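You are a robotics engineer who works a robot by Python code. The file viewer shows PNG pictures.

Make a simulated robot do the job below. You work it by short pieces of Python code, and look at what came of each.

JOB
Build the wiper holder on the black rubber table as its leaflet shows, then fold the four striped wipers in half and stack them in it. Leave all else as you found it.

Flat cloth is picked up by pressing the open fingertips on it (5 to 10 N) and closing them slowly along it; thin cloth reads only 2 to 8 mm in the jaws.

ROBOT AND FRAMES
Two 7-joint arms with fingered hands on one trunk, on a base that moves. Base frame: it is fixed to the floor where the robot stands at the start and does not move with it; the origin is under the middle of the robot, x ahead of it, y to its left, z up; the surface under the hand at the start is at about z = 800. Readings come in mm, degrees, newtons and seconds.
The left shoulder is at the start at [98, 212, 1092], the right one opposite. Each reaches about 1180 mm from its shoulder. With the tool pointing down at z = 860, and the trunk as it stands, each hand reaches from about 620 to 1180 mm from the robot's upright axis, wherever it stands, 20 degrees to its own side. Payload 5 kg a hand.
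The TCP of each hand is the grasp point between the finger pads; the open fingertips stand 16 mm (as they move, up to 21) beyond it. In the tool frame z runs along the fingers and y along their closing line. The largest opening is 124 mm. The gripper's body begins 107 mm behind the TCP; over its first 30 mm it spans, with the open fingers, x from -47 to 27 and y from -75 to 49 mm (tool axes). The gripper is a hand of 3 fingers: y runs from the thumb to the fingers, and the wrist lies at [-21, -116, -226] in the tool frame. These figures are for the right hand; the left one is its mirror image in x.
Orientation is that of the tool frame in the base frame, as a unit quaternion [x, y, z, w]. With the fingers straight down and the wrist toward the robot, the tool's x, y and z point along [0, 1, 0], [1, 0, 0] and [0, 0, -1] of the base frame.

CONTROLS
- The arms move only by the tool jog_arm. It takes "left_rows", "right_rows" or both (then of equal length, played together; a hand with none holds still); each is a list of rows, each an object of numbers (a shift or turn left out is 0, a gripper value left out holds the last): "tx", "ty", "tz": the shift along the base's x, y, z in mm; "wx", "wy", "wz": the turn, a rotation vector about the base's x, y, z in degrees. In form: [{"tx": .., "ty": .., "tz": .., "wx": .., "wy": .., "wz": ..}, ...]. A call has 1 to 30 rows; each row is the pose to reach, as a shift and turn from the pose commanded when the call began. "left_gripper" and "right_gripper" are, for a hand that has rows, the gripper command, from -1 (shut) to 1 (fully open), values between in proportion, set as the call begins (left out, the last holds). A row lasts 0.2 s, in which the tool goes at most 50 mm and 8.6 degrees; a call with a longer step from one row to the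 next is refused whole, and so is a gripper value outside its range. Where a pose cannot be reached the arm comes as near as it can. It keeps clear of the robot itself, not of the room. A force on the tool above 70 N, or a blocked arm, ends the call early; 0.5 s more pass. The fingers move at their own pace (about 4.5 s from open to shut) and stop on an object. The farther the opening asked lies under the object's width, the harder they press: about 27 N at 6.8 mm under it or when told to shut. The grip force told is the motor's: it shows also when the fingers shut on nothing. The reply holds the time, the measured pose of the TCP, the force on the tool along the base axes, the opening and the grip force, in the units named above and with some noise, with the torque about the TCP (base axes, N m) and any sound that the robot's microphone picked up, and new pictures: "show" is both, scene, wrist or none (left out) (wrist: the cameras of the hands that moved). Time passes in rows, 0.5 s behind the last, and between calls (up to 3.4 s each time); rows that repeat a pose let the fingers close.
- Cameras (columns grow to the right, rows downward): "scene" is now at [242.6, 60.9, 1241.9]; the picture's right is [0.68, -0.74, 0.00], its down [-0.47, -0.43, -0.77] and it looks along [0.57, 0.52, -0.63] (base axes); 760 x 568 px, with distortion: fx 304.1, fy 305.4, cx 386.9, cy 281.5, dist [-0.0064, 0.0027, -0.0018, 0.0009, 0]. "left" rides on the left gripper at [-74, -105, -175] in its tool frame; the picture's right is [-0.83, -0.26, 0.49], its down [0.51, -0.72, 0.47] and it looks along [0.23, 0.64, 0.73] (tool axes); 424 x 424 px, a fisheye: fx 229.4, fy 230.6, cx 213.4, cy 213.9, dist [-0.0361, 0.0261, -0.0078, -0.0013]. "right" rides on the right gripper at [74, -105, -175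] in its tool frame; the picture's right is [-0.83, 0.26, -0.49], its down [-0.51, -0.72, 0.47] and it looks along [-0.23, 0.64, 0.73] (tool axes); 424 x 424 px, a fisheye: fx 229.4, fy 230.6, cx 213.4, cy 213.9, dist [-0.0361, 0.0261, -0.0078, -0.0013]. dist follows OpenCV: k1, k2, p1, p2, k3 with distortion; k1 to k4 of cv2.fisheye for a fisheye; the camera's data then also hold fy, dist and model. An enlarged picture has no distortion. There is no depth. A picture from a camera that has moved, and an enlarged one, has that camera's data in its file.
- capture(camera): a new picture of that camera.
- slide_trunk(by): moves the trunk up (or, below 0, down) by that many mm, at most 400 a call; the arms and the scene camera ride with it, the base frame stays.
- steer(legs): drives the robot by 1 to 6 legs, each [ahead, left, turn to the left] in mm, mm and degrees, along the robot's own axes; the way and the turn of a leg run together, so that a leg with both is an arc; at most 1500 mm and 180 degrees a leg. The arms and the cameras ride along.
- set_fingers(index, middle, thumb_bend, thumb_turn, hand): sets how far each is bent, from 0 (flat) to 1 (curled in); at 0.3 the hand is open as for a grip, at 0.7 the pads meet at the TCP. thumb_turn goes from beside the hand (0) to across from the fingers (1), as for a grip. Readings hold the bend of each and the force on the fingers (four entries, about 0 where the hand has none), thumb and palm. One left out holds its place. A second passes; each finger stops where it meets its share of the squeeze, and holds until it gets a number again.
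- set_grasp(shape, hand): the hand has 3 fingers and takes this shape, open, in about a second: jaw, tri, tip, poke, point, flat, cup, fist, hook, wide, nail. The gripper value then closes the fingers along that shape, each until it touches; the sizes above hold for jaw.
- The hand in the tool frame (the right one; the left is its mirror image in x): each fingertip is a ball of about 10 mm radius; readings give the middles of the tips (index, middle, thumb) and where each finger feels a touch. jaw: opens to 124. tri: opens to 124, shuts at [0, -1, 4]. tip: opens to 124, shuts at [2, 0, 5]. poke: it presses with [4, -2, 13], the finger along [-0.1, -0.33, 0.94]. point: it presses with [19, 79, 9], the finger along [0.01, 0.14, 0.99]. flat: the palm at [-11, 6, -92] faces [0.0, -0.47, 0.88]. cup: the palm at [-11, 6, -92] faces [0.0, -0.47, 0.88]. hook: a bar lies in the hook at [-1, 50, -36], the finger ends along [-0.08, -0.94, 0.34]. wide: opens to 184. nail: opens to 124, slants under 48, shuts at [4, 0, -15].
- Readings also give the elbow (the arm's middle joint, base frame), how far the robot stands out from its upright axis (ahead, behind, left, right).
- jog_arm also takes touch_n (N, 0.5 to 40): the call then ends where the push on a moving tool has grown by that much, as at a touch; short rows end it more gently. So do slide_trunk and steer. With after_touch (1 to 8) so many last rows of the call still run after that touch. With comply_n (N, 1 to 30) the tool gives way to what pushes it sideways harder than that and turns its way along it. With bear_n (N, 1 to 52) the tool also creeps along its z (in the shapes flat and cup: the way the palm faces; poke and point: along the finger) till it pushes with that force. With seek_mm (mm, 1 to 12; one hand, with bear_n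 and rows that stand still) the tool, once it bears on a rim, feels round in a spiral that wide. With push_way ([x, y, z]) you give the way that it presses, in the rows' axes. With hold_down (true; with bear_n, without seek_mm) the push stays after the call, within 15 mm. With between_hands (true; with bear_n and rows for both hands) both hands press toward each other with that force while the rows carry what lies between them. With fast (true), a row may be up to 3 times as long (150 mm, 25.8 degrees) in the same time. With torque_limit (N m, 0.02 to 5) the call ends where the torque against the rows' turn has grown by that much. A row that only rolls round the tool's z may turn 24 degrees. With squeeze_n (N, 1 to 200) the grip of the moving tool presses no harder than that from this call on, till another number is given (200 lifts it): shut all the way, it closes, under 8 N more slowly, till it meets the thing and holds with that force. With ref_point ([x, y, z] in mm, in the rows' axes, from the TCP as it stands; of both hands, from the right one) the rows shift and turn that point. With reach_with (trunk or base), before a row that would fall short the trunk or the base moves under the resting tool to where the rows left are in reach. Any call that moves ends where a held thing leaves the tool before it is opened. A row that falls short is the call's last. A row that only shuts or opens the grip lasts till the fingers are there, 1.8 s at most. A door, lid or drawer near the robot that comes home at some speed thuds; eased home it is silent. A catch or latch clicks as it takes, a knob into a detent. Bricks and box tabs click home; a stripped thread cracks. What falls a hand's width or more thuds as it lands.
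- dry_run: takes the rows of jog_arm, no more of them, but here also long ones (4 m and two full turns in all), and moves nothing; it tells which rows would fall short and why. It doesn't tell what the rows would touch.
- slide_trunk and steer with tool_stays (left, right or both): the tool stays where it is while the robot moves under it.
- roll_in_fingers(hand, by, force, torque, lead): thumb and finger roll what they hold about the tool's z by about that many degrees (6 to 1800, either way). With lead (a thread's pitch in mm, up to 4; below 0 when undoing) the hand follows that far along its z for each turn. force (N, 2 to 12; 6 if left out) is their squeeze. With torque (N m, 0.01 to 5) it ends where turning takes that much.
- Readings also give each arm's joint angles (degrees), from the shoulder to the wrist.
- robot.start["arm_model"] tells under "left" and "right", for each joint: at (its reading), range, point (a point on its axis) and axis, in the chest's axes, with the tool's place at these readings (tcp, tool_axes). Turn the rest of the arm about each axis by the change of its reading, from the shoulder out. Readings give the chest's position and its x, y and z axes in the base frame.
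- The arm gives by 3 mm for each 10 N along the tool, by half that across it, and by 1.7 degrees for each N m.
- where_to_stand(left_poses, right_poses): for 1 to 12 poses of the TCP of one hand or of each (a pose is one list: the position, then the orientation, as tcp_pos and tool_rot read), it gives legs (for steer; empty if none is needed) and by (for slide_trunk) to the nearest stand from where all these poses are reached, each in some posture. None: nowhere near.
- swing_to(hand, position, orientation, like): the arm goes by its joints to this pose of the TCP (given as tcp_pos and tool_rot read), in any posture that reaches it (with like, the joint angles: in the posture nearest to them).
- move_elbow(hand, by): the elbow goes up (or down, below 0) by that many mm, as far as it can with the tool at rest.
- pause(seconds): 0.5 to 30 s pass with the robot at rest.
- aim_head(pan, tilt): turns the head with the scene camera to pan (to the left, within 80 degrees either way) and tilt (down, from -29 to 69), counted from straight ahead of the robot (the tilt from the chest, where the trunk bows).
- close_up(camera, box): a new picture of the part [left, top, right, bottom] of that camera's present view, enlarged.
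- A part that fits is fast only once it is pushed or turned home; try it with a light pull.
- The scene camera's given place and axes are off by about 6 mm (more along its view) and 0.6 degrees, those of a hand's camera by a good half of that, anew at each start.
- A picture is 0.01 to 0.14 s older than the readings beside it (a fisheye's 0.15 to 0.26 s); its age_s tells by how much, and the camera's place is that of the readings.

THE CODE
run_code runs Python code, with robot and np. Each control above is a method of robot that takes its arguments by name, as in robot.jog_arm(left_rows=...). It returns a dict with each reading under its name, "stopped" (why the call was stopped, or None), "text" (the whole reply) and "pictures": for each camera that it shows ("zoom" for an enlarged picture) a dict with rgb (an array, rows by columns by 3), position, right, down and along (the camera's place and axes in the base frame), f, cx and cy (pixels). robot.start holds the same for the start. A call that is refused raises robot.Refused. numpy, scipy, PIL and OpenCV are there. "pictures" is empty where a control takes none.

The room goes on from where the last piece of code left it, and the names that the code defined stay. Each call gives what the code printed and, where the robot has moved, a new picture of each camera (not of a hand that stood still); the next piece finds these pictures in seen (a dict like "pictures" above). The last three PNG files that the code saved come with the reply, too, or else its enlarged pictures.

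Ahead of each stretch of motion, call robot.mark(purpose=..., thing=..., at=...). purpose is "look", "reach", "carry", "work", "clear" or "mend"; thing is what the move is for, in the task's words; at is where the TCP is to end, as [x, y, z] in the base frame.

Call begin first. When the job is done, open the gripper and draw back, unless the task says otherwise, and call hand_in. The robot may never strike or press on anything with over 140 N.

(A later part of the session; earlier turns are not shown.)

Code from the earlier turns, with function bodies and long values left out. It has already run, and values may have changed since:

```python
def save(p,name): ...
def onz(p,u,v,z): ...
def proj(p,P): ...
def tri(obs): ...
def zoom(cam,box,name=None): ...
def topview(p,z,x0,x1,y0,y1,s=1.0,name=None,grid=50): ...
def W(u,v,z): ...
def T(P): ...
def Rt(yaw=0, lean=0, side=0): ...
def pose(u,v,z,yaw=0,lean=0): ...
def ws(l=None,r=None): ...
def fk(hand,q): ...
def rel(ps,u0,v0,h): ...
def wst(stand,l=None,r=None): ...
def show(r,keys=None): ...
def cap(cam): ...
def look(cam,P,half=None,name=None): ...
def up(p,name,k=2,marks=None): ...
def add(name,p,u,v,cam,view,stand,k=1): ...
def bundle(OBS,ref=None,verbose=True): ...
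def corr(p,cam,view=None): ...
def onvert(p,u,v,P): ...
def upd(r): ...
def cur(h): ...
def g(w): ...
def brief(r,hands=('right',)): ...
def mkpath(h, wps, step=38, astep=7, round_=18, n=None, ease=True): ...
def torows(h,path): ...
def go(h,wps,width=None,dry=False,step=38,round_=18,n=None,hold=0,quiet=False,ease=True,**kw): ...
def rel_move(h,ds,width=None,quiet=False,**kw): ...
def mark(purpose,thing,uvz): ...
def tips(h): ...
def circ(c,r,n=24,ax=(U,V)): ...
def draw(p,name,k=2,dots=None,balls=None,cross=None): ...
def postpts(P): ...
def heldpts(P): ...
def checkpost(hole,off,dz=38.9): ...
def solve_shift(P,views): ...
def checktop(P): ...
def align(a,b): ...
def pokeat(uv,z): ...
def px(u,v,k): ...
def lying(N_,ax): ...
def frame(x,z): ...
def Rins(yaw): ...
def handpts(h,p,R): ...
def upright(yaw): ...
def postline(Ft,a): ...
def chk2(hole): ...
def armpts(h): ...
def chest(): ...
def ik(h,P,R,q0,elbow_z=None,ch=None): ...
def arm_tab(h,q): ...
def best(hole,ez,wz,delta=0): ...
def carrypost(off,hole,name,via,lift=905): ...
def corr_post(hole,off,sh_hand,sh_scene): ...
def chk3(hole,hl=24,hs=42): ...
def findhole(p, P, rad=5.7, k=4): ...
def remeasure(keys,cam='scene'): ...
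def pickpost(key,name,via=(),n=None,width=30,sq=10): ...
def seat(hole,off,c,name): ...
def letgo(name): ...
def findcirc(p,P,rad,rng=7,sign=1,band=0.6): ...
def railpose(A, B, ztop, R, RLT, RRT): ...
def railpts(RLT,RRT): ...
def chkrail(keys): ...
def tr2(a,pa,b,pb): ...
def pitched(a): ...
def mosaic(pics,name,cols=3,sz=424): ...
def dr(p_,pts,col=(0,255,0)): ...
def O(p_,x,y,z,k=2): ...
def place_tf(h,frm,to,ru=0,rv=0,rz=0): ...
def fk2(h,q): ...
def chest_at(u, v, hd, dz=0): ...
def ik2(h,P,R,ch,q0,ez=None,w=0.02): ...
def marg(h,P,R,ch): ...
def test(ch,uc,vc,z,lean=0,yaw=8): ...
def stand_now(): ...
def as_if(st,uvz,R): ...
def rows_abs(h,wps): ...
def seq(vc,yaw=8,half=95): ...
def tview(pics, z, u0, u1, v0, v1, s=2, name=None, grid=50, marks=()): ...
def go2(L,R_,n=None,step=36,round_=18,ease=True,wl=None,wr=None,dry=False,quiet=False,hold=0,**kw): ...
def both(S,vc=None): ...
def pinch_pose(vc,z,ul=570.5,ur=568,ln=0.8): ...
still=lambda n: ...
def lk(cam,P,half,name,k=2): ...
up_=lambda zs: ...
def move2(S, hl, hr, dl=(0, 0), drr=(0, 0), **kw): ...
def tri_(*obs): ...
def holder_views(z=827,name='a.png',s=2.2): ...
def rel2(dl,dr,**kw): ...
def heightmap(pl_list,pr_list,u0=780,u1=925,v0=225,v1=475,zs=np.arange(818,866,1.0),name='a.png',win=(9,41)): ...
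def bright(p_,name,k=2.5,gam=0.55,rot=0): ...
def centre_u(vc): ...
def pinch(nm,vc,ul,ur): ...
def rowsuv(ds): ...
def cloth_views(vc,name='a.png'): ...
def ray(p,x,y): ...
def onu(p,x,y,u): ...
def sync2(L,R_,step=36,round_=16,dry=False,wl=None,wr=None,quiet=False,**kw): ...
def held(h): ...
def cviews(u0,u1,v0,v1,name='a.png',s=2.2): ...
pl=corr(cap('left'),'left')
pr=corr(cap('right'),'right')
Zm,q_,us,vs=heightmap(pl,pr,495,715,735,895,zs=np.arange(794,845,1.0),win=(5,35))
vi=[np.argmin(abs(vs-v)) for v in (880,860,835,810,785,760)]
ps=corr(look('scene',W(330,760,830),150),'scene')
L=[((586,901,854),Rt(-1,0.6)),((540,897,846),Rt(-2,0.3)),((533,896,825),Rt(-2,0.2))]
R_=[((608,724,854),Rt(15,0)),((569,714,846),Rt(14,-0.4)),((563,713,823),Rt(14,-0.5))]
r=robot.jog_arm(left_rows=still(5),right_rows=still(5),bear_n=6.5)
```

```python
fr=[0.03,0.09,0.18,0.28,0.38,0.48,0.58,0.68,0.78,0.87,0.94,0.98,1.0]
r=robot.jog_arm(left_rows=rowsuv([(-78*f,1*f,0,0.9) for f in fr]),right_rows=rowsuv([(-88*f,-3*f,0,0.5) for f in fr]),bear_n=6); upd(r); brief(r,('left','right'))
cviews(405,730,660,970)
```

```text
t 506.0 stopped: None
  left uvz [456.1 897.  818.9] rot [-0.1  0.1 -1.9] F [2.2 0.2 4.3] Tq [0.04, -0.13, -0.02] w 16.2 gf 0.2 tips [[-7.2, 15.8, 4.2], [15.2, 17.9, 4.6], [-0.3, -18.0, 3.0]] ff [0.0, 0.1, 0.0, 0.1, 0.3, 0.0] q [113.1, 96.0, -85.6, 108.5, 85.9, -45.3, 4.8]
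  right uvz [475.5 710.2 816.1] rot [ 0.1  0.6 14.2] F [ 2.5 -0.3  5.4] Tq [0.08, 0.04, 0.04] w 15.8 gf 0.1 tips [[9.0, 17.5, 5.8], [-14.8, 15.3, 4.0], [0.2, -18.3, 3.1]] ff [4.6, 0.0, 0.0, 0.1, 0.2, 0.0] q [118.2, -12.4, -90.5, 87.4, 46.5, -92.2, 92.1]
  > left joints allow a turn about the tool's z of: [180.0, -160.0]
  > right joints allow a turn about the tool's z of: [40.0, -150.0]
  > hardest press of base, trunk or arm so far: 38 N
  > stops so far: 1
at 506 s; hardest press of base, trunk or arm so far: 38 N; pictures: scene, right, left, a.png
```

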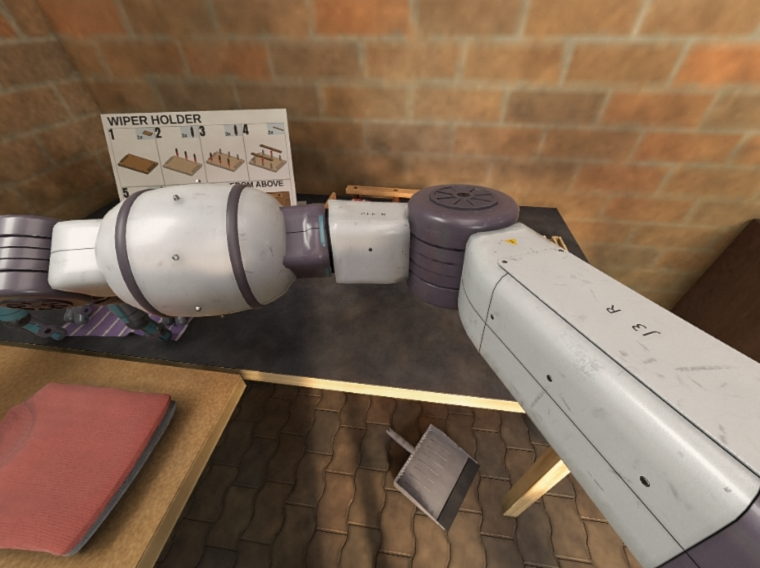

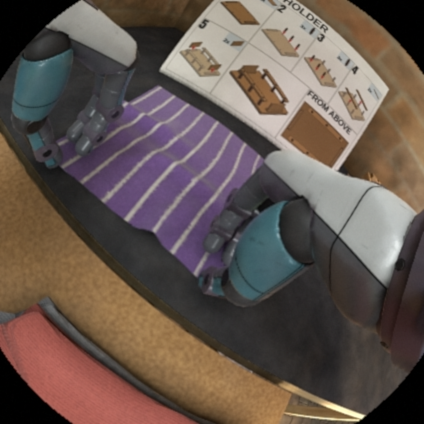

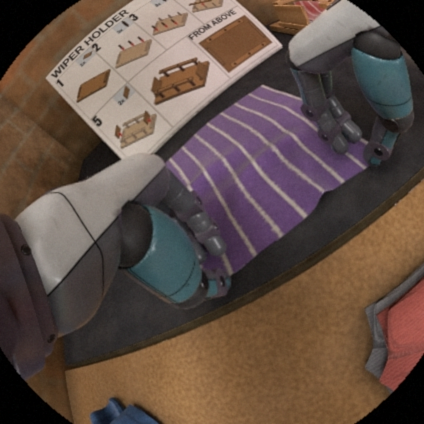

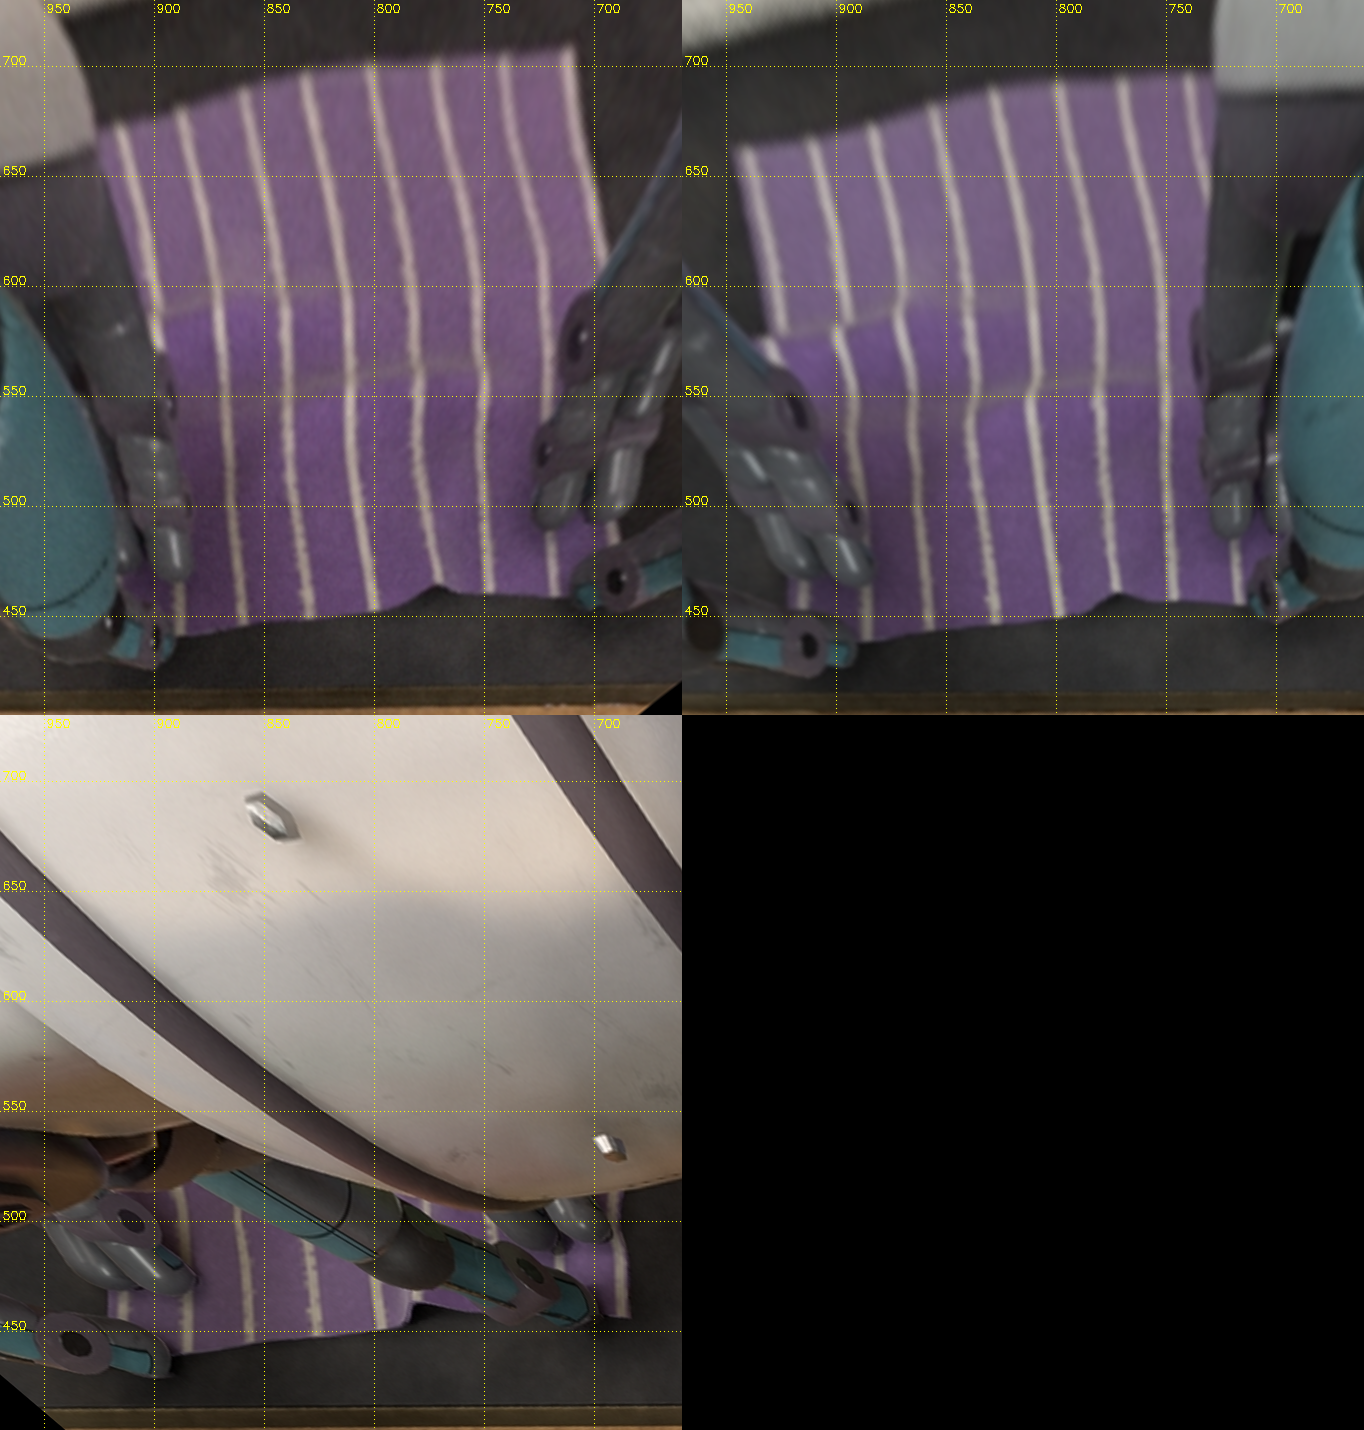

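```python
fr=[0,0.15,0.4,0.65,0.88,1.0]
r=robot.jog_arm(left_rows=rowsuv([(-16*f,2*f,0,1.3) for f in fr]),right_rows=rowsuv([(-5*f,-3*f,0,0.0) for f in fr]),bear_n=6); upd(r); brief(r,('left','right'))
cviews(405,730,660,970)
```

```text
t 508.1 stopped: None
  left uvz [441.4 898.5 820.5] rot [-0.4  1.3 -2.1] F [ 3.5 -0.   6. ] Tq [-0.08, -0.23, 0.03] w 17.2 gf 0.0 tips [[-8.0, 21.7, 5.4], [15.0, 16.9, 3.8], [0.3, -19.3, 3.6]] ff [4.7, 0.0, 0.0, 0.1, 0.1, 0.1] q [112.7, 97.3, -85.1, 109.3, 87.3, -46.4, 3.7]
  right uvz [470.2 707.9 816.8] rot [ 0.1  0.6 14.2] F [3.6 2.1 6.3] Tq [0.07, -0.06, 0.18] w 16.5 gf 0.0 tips [[9.0, 17.5, 5.8], [-15.0, 19.8, 4.1], [-0.6, -19.1, 4.4]] ff [0.0, 0.1, 0.1, 0.0, 0.0, 0.1] q [118.1, -12.2, -90.4, 88.3, 46.4, -92.7, 92.4]
  > left joints allow a turn about the tool's z of: [180.0, -160.0]
  > right joints allow a turn about the tool's z of: [40.0, -160.0]
  > hardest press of base, trunk or arm so far: 38 N
  > stops so far: 1
at 509 s; hardest press of base, trunk or arm so far: 38 N; pictures: scene, right, left, a.png
```

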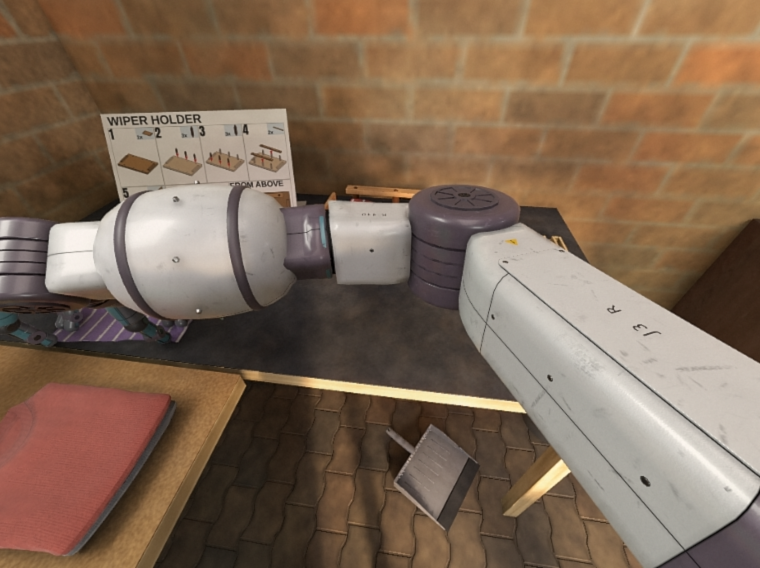

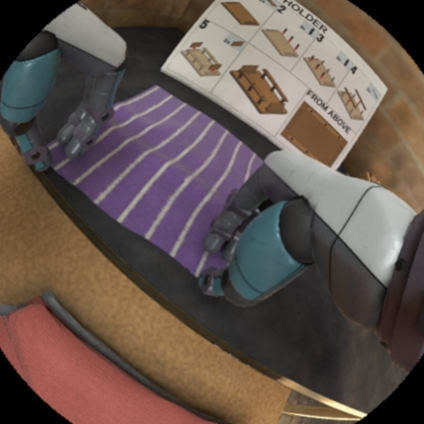

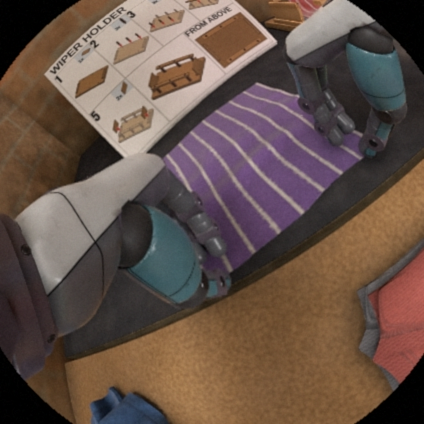

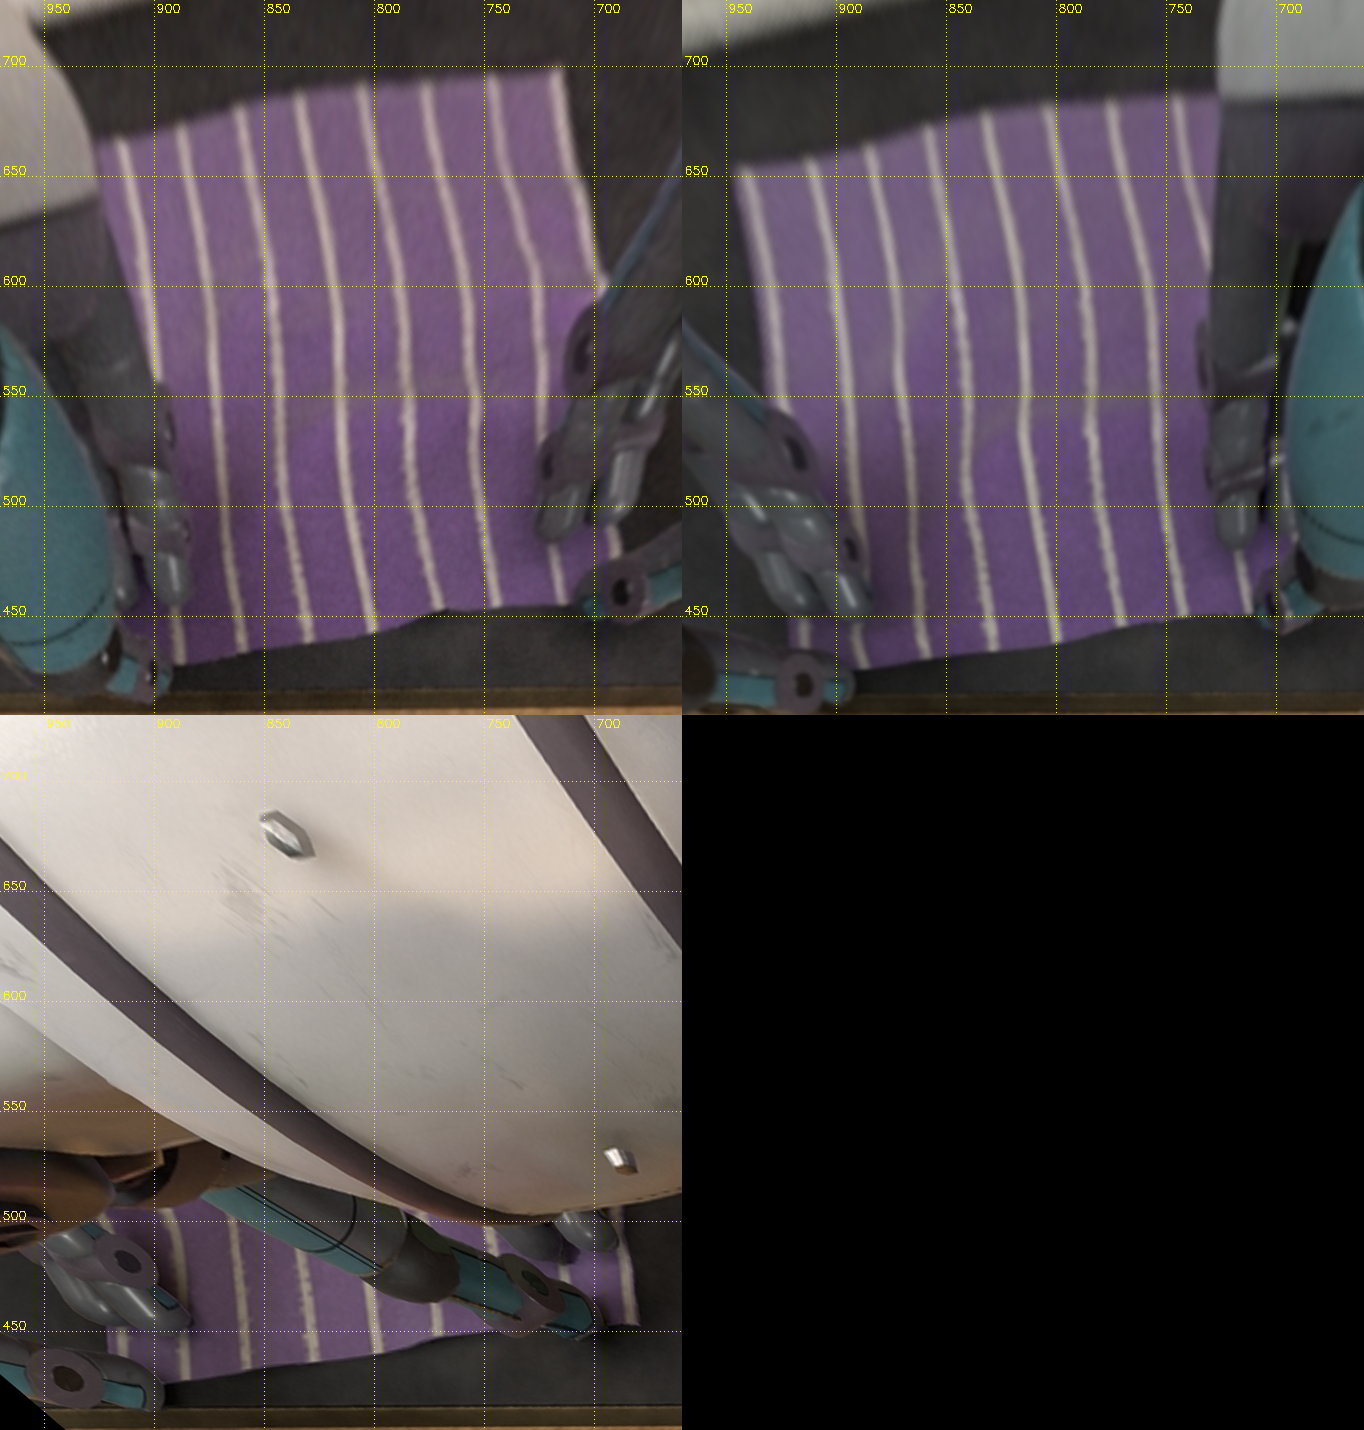

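```python
r=rel2([(0,0,3),(0,0,9),(1,0,17)],[(0,0,3),(0,0,9),(1,0,17)])
mark('reach','purple wiper',(545,900,818))
L=[((490,899,843),Rt(-1.5,0.3)),((542,900,838),Rt(-1,0.7)),((545,900,824),Rt(-1,0.7))]
R_=[((518,714,841),Rt(14.5,0.0)),((569,720,836),Rt(15,0.2)),((572,720.5,822),Rt(15,0.2))]
r=sync2(L,R_,step=22,round_=6,wl=29,wr=29,quiet=True)
print(r['stopped'],r['left_torque'],r['right_torque'],r['left_wrist_force'],r['right_wrist_force'])
cviews(405,730,660,970)
pl=corr(cap('left'),'left'); pr=corr(cap('right'),'right')
Zm,q_,us,vs=heightmap(pl,pr,440,690,735,890,zs=np.arange(794,825,1.0),win=(7,35))
vi=[np.argmin(abs(vs-v)) for v in (875,845,815,785,757)]
print('   v',vs[vi].round())
for u in range(650,470,-12):
    i=np.argmin(abs(us-u)); print(u,Zm[i,vi],q_[i,vi].round(1))
```

```text
elbows [ -13.  934. 1088.] [ 468.  229. 1049.]
None [-0.01, -0.06, 0.01] [0.05, 0.09, 0.09] [-0.5, 0.1, 0.2] [0.4, -0.6, 0.3]
   v [875. 845. 815. 785. 757.]
650 [795. 797. 798. 800. 801.] [1. 1. 1. 1. 1.]
638 [795. 797. 798. 801. 804.] [1.  1.  1.  1.  0.9]
626 [795. 798. 799. 799. 802.] [1. 1. 1. 1. 1.]
614 [796. 799. 798. 800. 803.] [1. 1. 1. 1. 1.]
602 [797. 799. 799. 799. 802.] [1. 1. 1. 1. 1.]
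590 [799. 798. 800. 801. 802.] [0.9 1.  1.  1.  1. ]
578 [801. 798. 800. 799. 801.] [0.9 1.  1.  1.  1. ]
566 [801. 797. 798. 799. 800.] [1. 1. 1. 1. 1.]
554 [798. 797. 798. 801. 803.] [1.  1.  1.  0.9 1. ]
542 [797. 798. 803. 805. 805.] [1.  0.9 1.  1.  1. ]
530 [800. 803. 804. 802. 801.] [1. 1. 1. 1. 1.]
518 [802. 801. 800. 800. 801.] [1. 1. 1. 1. 1.]
506 [799. 799. 799. 801. 802.] [1. 1. 1. 1. 1.]
494 [798. 799. 800. 802. 801.] [1. 1. 1. 1. 1.]
482 [798. 799. 800. 801. 801.] [1. 1. 1. 1. 1.]
at 512 s; hardest press of base, trunk or arm so far: 38 N; pictures: scene, right, left, a.png
```

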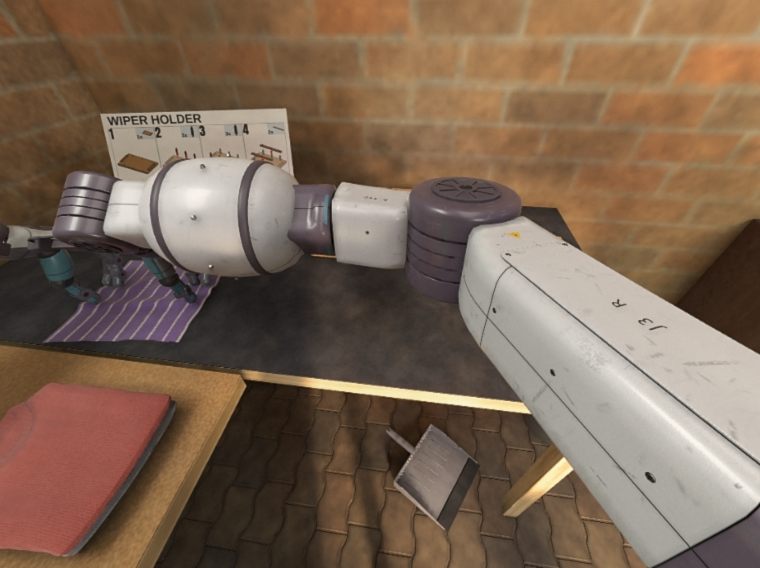

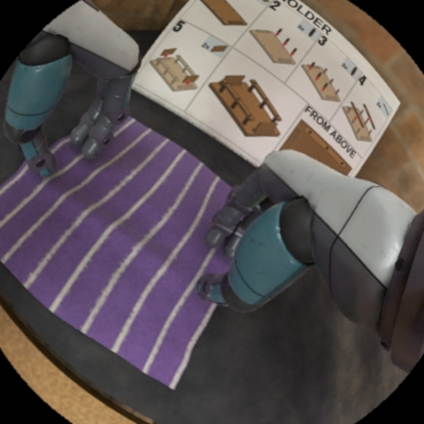

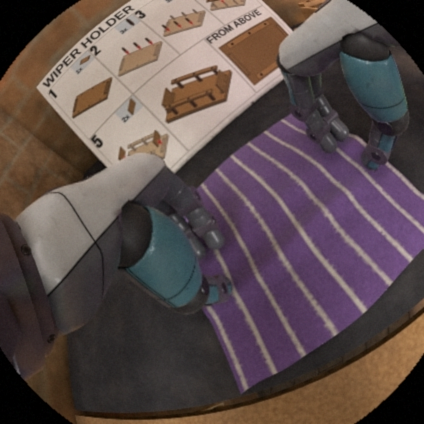

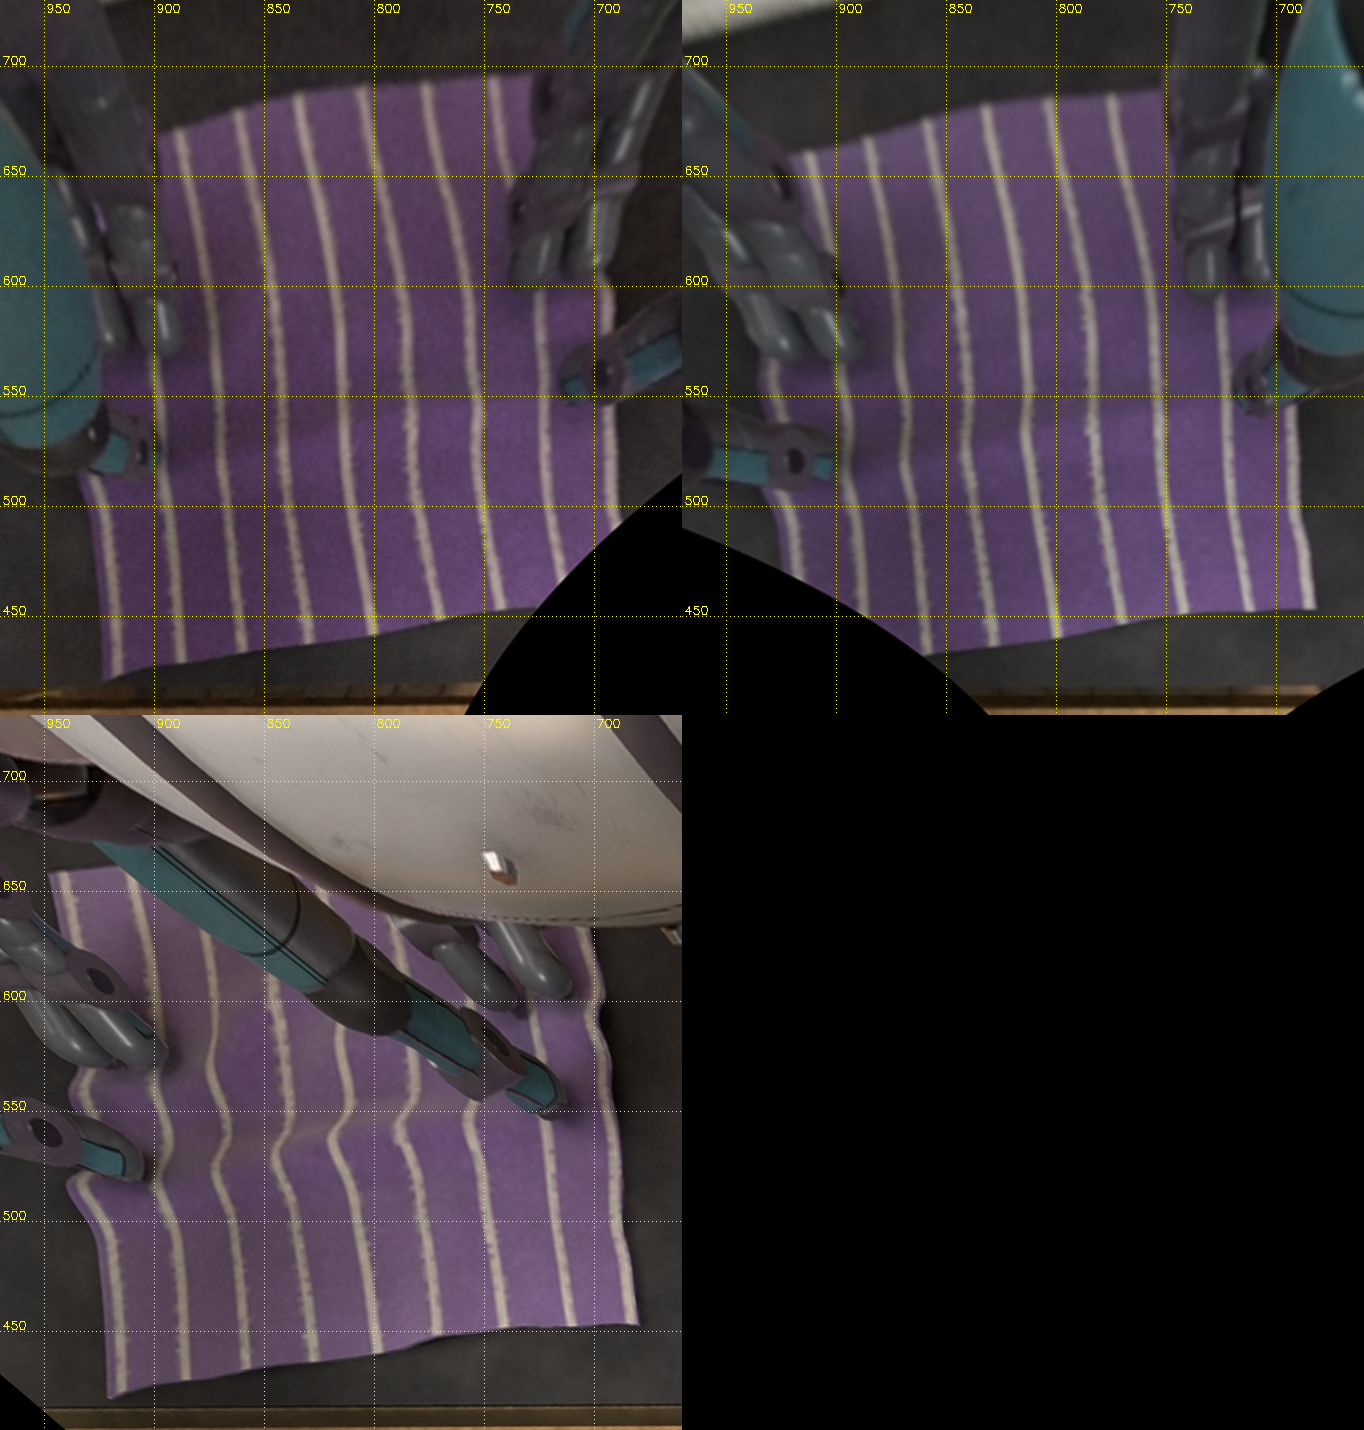

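```python
r=robot.jog_arm(left_rows=still(5),right_rows=still(5),bear_n=7); upd(r); brief(r,('left','right'))
```

```text
t 513.4 stopped: None
  left uvz [545.3 900.3 819.2] rot [ 0.1 -0.5 -0.8] F [0.1 1.6 7.2] Tq [-0.08, 0.05, -0.04] w 28.4 gf 0.0 tips [[-7.8, 23.5, 5.6], [14.6, 24.0, 5.5], [1.5, -23.6, 4.4]] ff [0.0, 0.0, 0.0, 0.0, 0.1, 0.0] q [110.9, 85.6, -81.3, 98.8, 83.8, -47.1, 6.9]
  right uvz [571.9 720.5 816.3] rot [ 0.1 -0.3 14.9] F [1.5 0.1 7.5] Tq [0.03, 0.01, 0.1] w 28.7 gf 0.1 tips [[8.6, 24.3, 4.4], [-16.5, 23.4, 5.8], [0.1, -25.1, 3.5]] ff [0.6, 0.1, 0.0, 0.0, 3.1, 0.0] q [118.5, -12.2, -89.7, 75.5, 46.1, -84.0, 82.1]
  > left joints allow a turn about the tool's z of: [170.0, -90.0]
  > right joints allow a turn about the tool's z of: [40.0, -130.0]
  > hardest press of base, trunk or arm so far: 38 N
  > stops so far: 1
at 513 s; hardest press of base, trunk or arm so far: 38 N; pictures: scene, right, left
```

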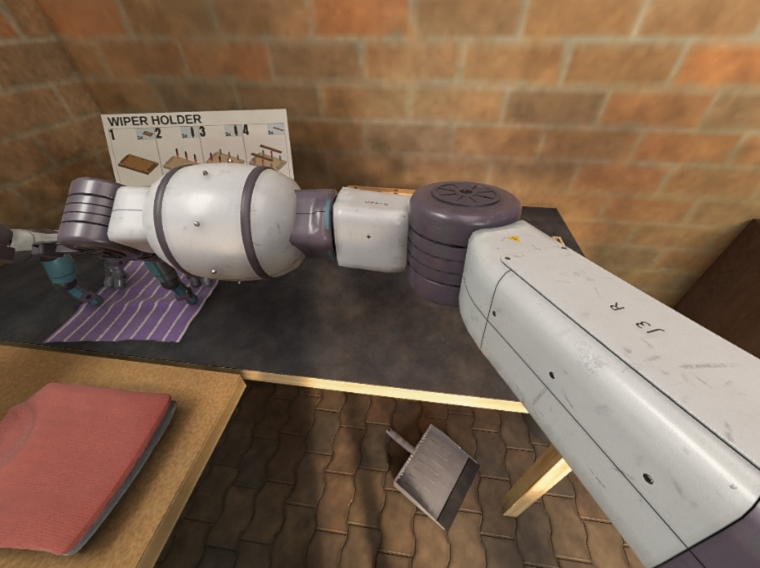

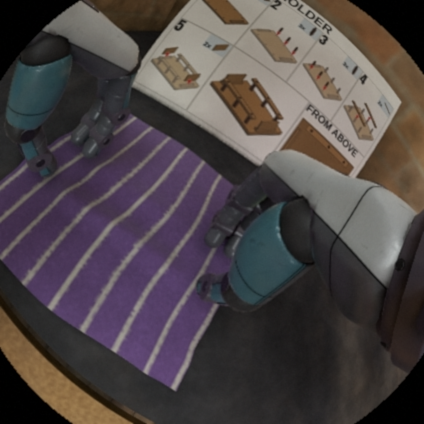

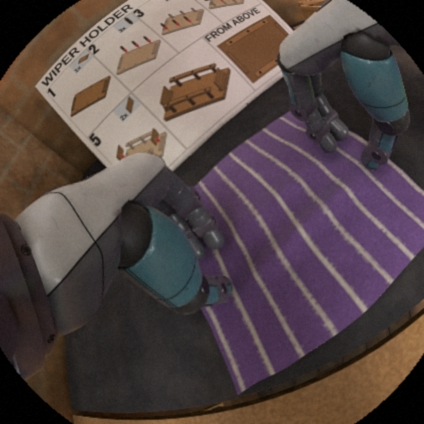

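```python
mark('work','purple wiper',(545,900,818))
r=robot.jog_arm(left_rows=rowsuv([(0,0,0,0.1)]*9),right_rows=rowsuv([(0,0,0,0)]*9),left_gripper=-1,right_gripper=-1,bear_n=6.5,squeeze_n=18); upd(r); brief(r,('left','right'))
print(held('left'),held('right'))
cviews(405,730,660,970)
p2=lk('left',(572,735,815),40,'b.png',2)
p3=lk('right',(545,888,815),40,'c.png',2)
```

```text
t 515.8 stopped: stopped in row 9 (left hand): the held thing left the tool; the commanded pose is now the measured one
  left uvz [545.2 899.3 818.4] rot [ 0.  -0.6 -0.8] F [-0.7  0.6  6.6] Tq [-0.05, -0.14, 0.02] w 2.3 gf 0.0 tips [[-7.8, 13.6, 3.6], [14.4, 0.7, 4.1], [-0.1, -10.7, 3.5]] ff [0.1, 0.1, 0.1, 0.1, 0.6, 0.0] q [110.8, 85.7, -81.3, 99.1, 83.6, -46.9, 7.2]
  right uvz [571.  721.  816.6] rot [ 0.1  0.1 15. ] F [ 0.4 -0.5  0.4] Tq [0.0, 0.11, 0.09] w 6.6 gf 17.9 tips [[9.3, 14.2, 4.0], [-15.0, 18.8, 3.1], [0.1, 0.6, 1.5]] ff [0.0, 0.1, 0.0, 0.0, 0.0, 0.1] q [118.4, -12.2, -89.3, 75.4, 46.3, -84.2, 81.8]
  > left joints allow a turn about the tool's z of: [170.0, -60.0]
  > right joints allow a turn about the tool's z of: [40.0, -130.0]
  > hardest press of base, trunk or arm so far: 38 N
  > stops so far: 1
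  > stopped in row 9 (left hand): the held thing left the tool; the commanded pose is now the measured one
[25.5 18.5] [16.6 23.7]
at 516 s; hardest press of base, trunk or arm so far: 38 N; pictures: scene, right, left, a.png, b.png, c.png
```

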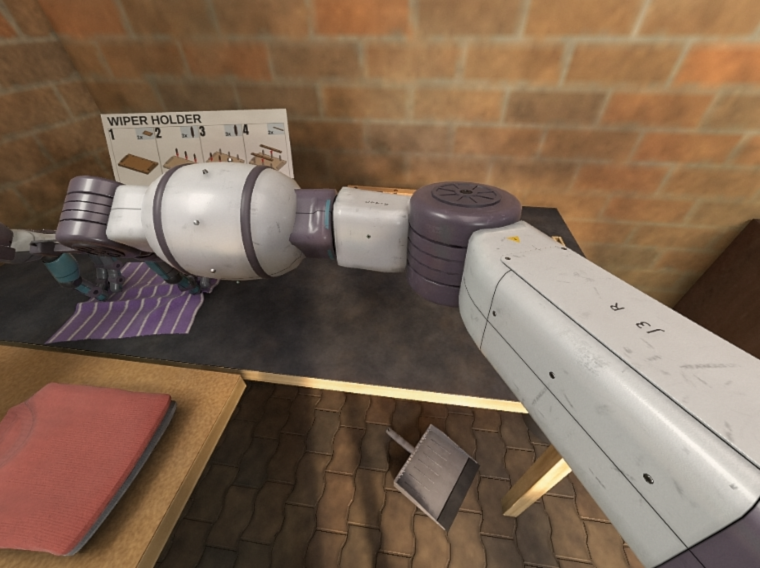

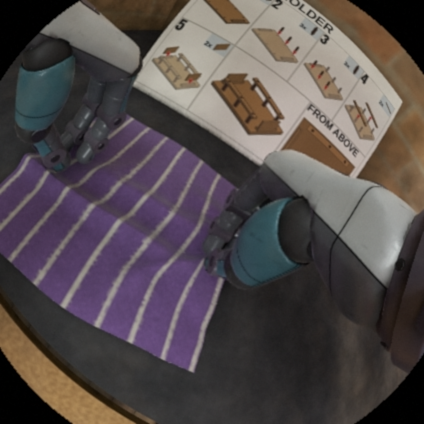

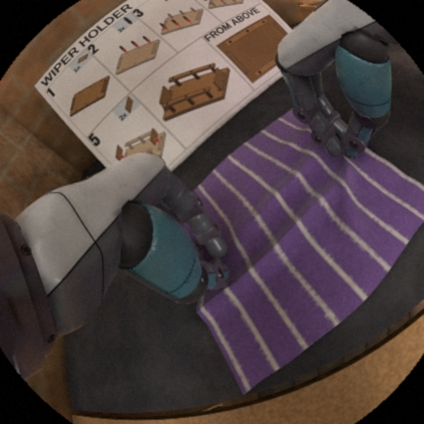

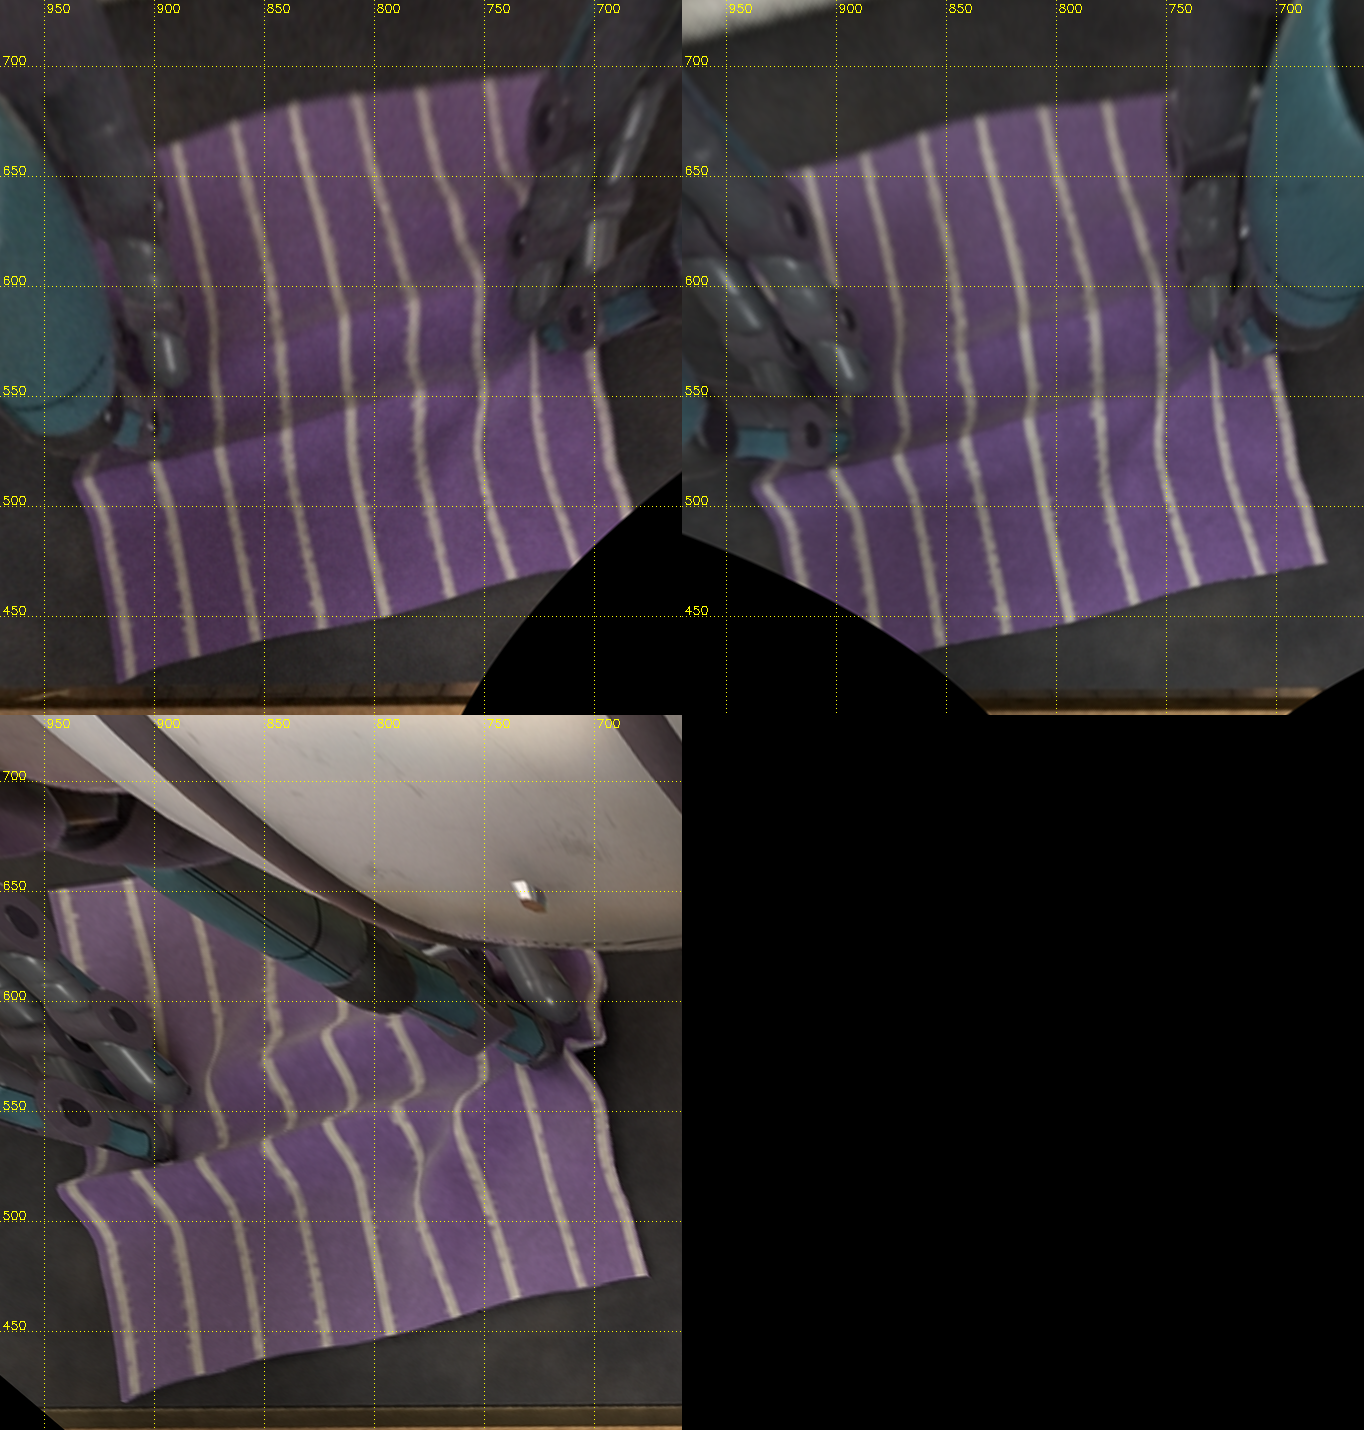

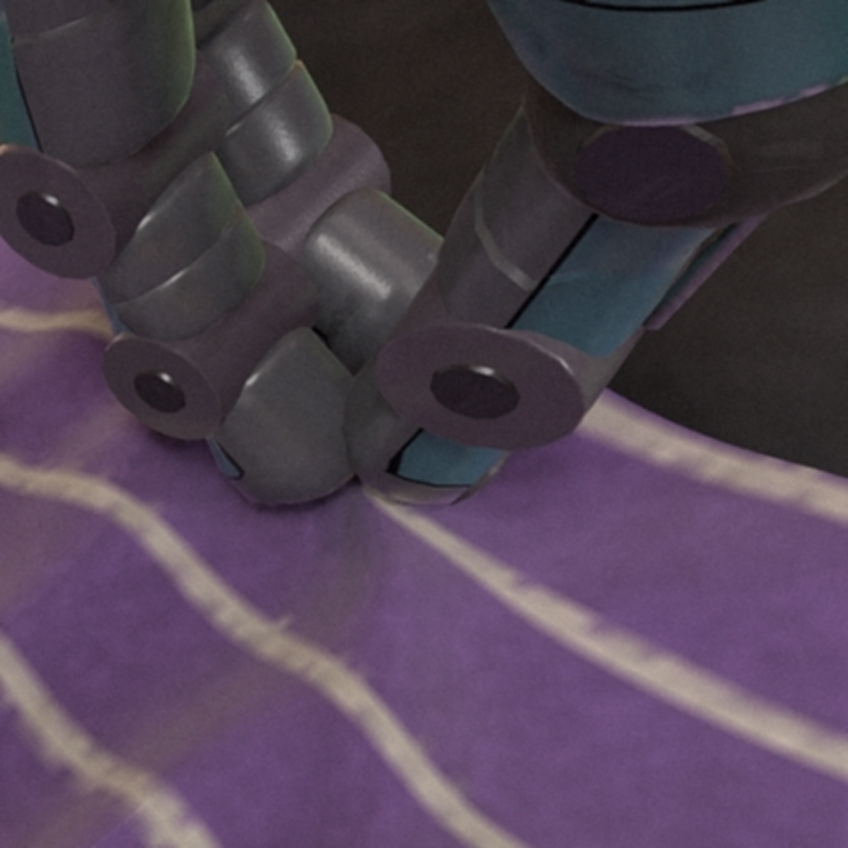

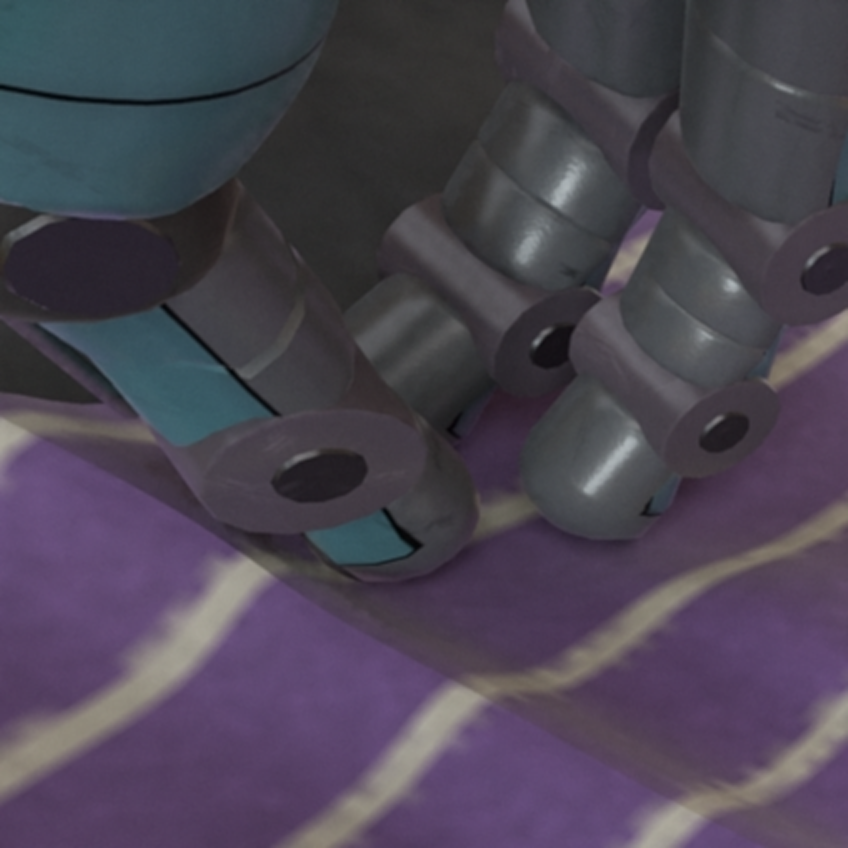

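```python
mark('mend','purple wiper',(572,721,850))
r=rel2([(0,0,5),(0,0,12),(0,0,20),(0,0,26),(0,0,30),(0,0,32)],[(0,0,1),(0,0,4),(0,0,9),(0,0.5,15),(0,1,22),(0,1.5,27)]); brief(r,('left','right'))
print(held('left'),held('right'))
cviews(405,730,660,970)
p2=lk('left',(572,735,825),50,'b.png',2)
p1=lk('scene',(580,705,815),35,'c.png',1)
```

```text
t 517.1 stopped: stopped in row 5 (right hand): the held thing left the tool; the commanded pose is now the measured one
  left uvz [545. 899. 842.] rot [-0.  -0.5 -0.8] F [-0.6  0.2  0. ] Tq [-0.02, -0.11, 0.0] w 0.0 gf 2.6 tips [[-8.3, 8.4, 4.4], [15.1, 1.8, 4.1], [0.5, -4.9, 3.5]] ff [0.0, 0.0, 0.0, 0.0, 0.0, 0.0] q [111.7, 86.0, -79.5, 99.5, 84.3, -49.8, 6.9]
  right uvz [570.9 722.6 832.3] rot [ 0.2 -0.  14.9] F [ 0.2 -0.6 -0.3] Tq [0.08, 0.04, 0.08] w 0.0 gf 0.0 tips [[7.8, 15.3, 4.8], [-16.5, 16.7, 4.9], [-0.7, -1.7, 4.3]] ff [0.0, 0.0, 0.0, 0.1, 0.0, 0.1] q [119.2, -12.3, -88.3, 75.5, 46.8, -85.1, 81.3]
  > left joints allow a turn about the tool's z of: [170.0, -90.0]
  > right joints allow a turn about the tool's z of: [40.0, -130.0]
  > hardest press of base, trunk or arm so far: 38 N
  > stops so far: 1
  > stopped in row 5 (right hand): the held thing left the tool; the commanded pose is now the measured one
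[16.  16.1] [19.  24.3]
at 518 s; hardest press of base, trunk or arm so far: 38 N; pictures: scene, right, left, a.png, b.png, c.png
```

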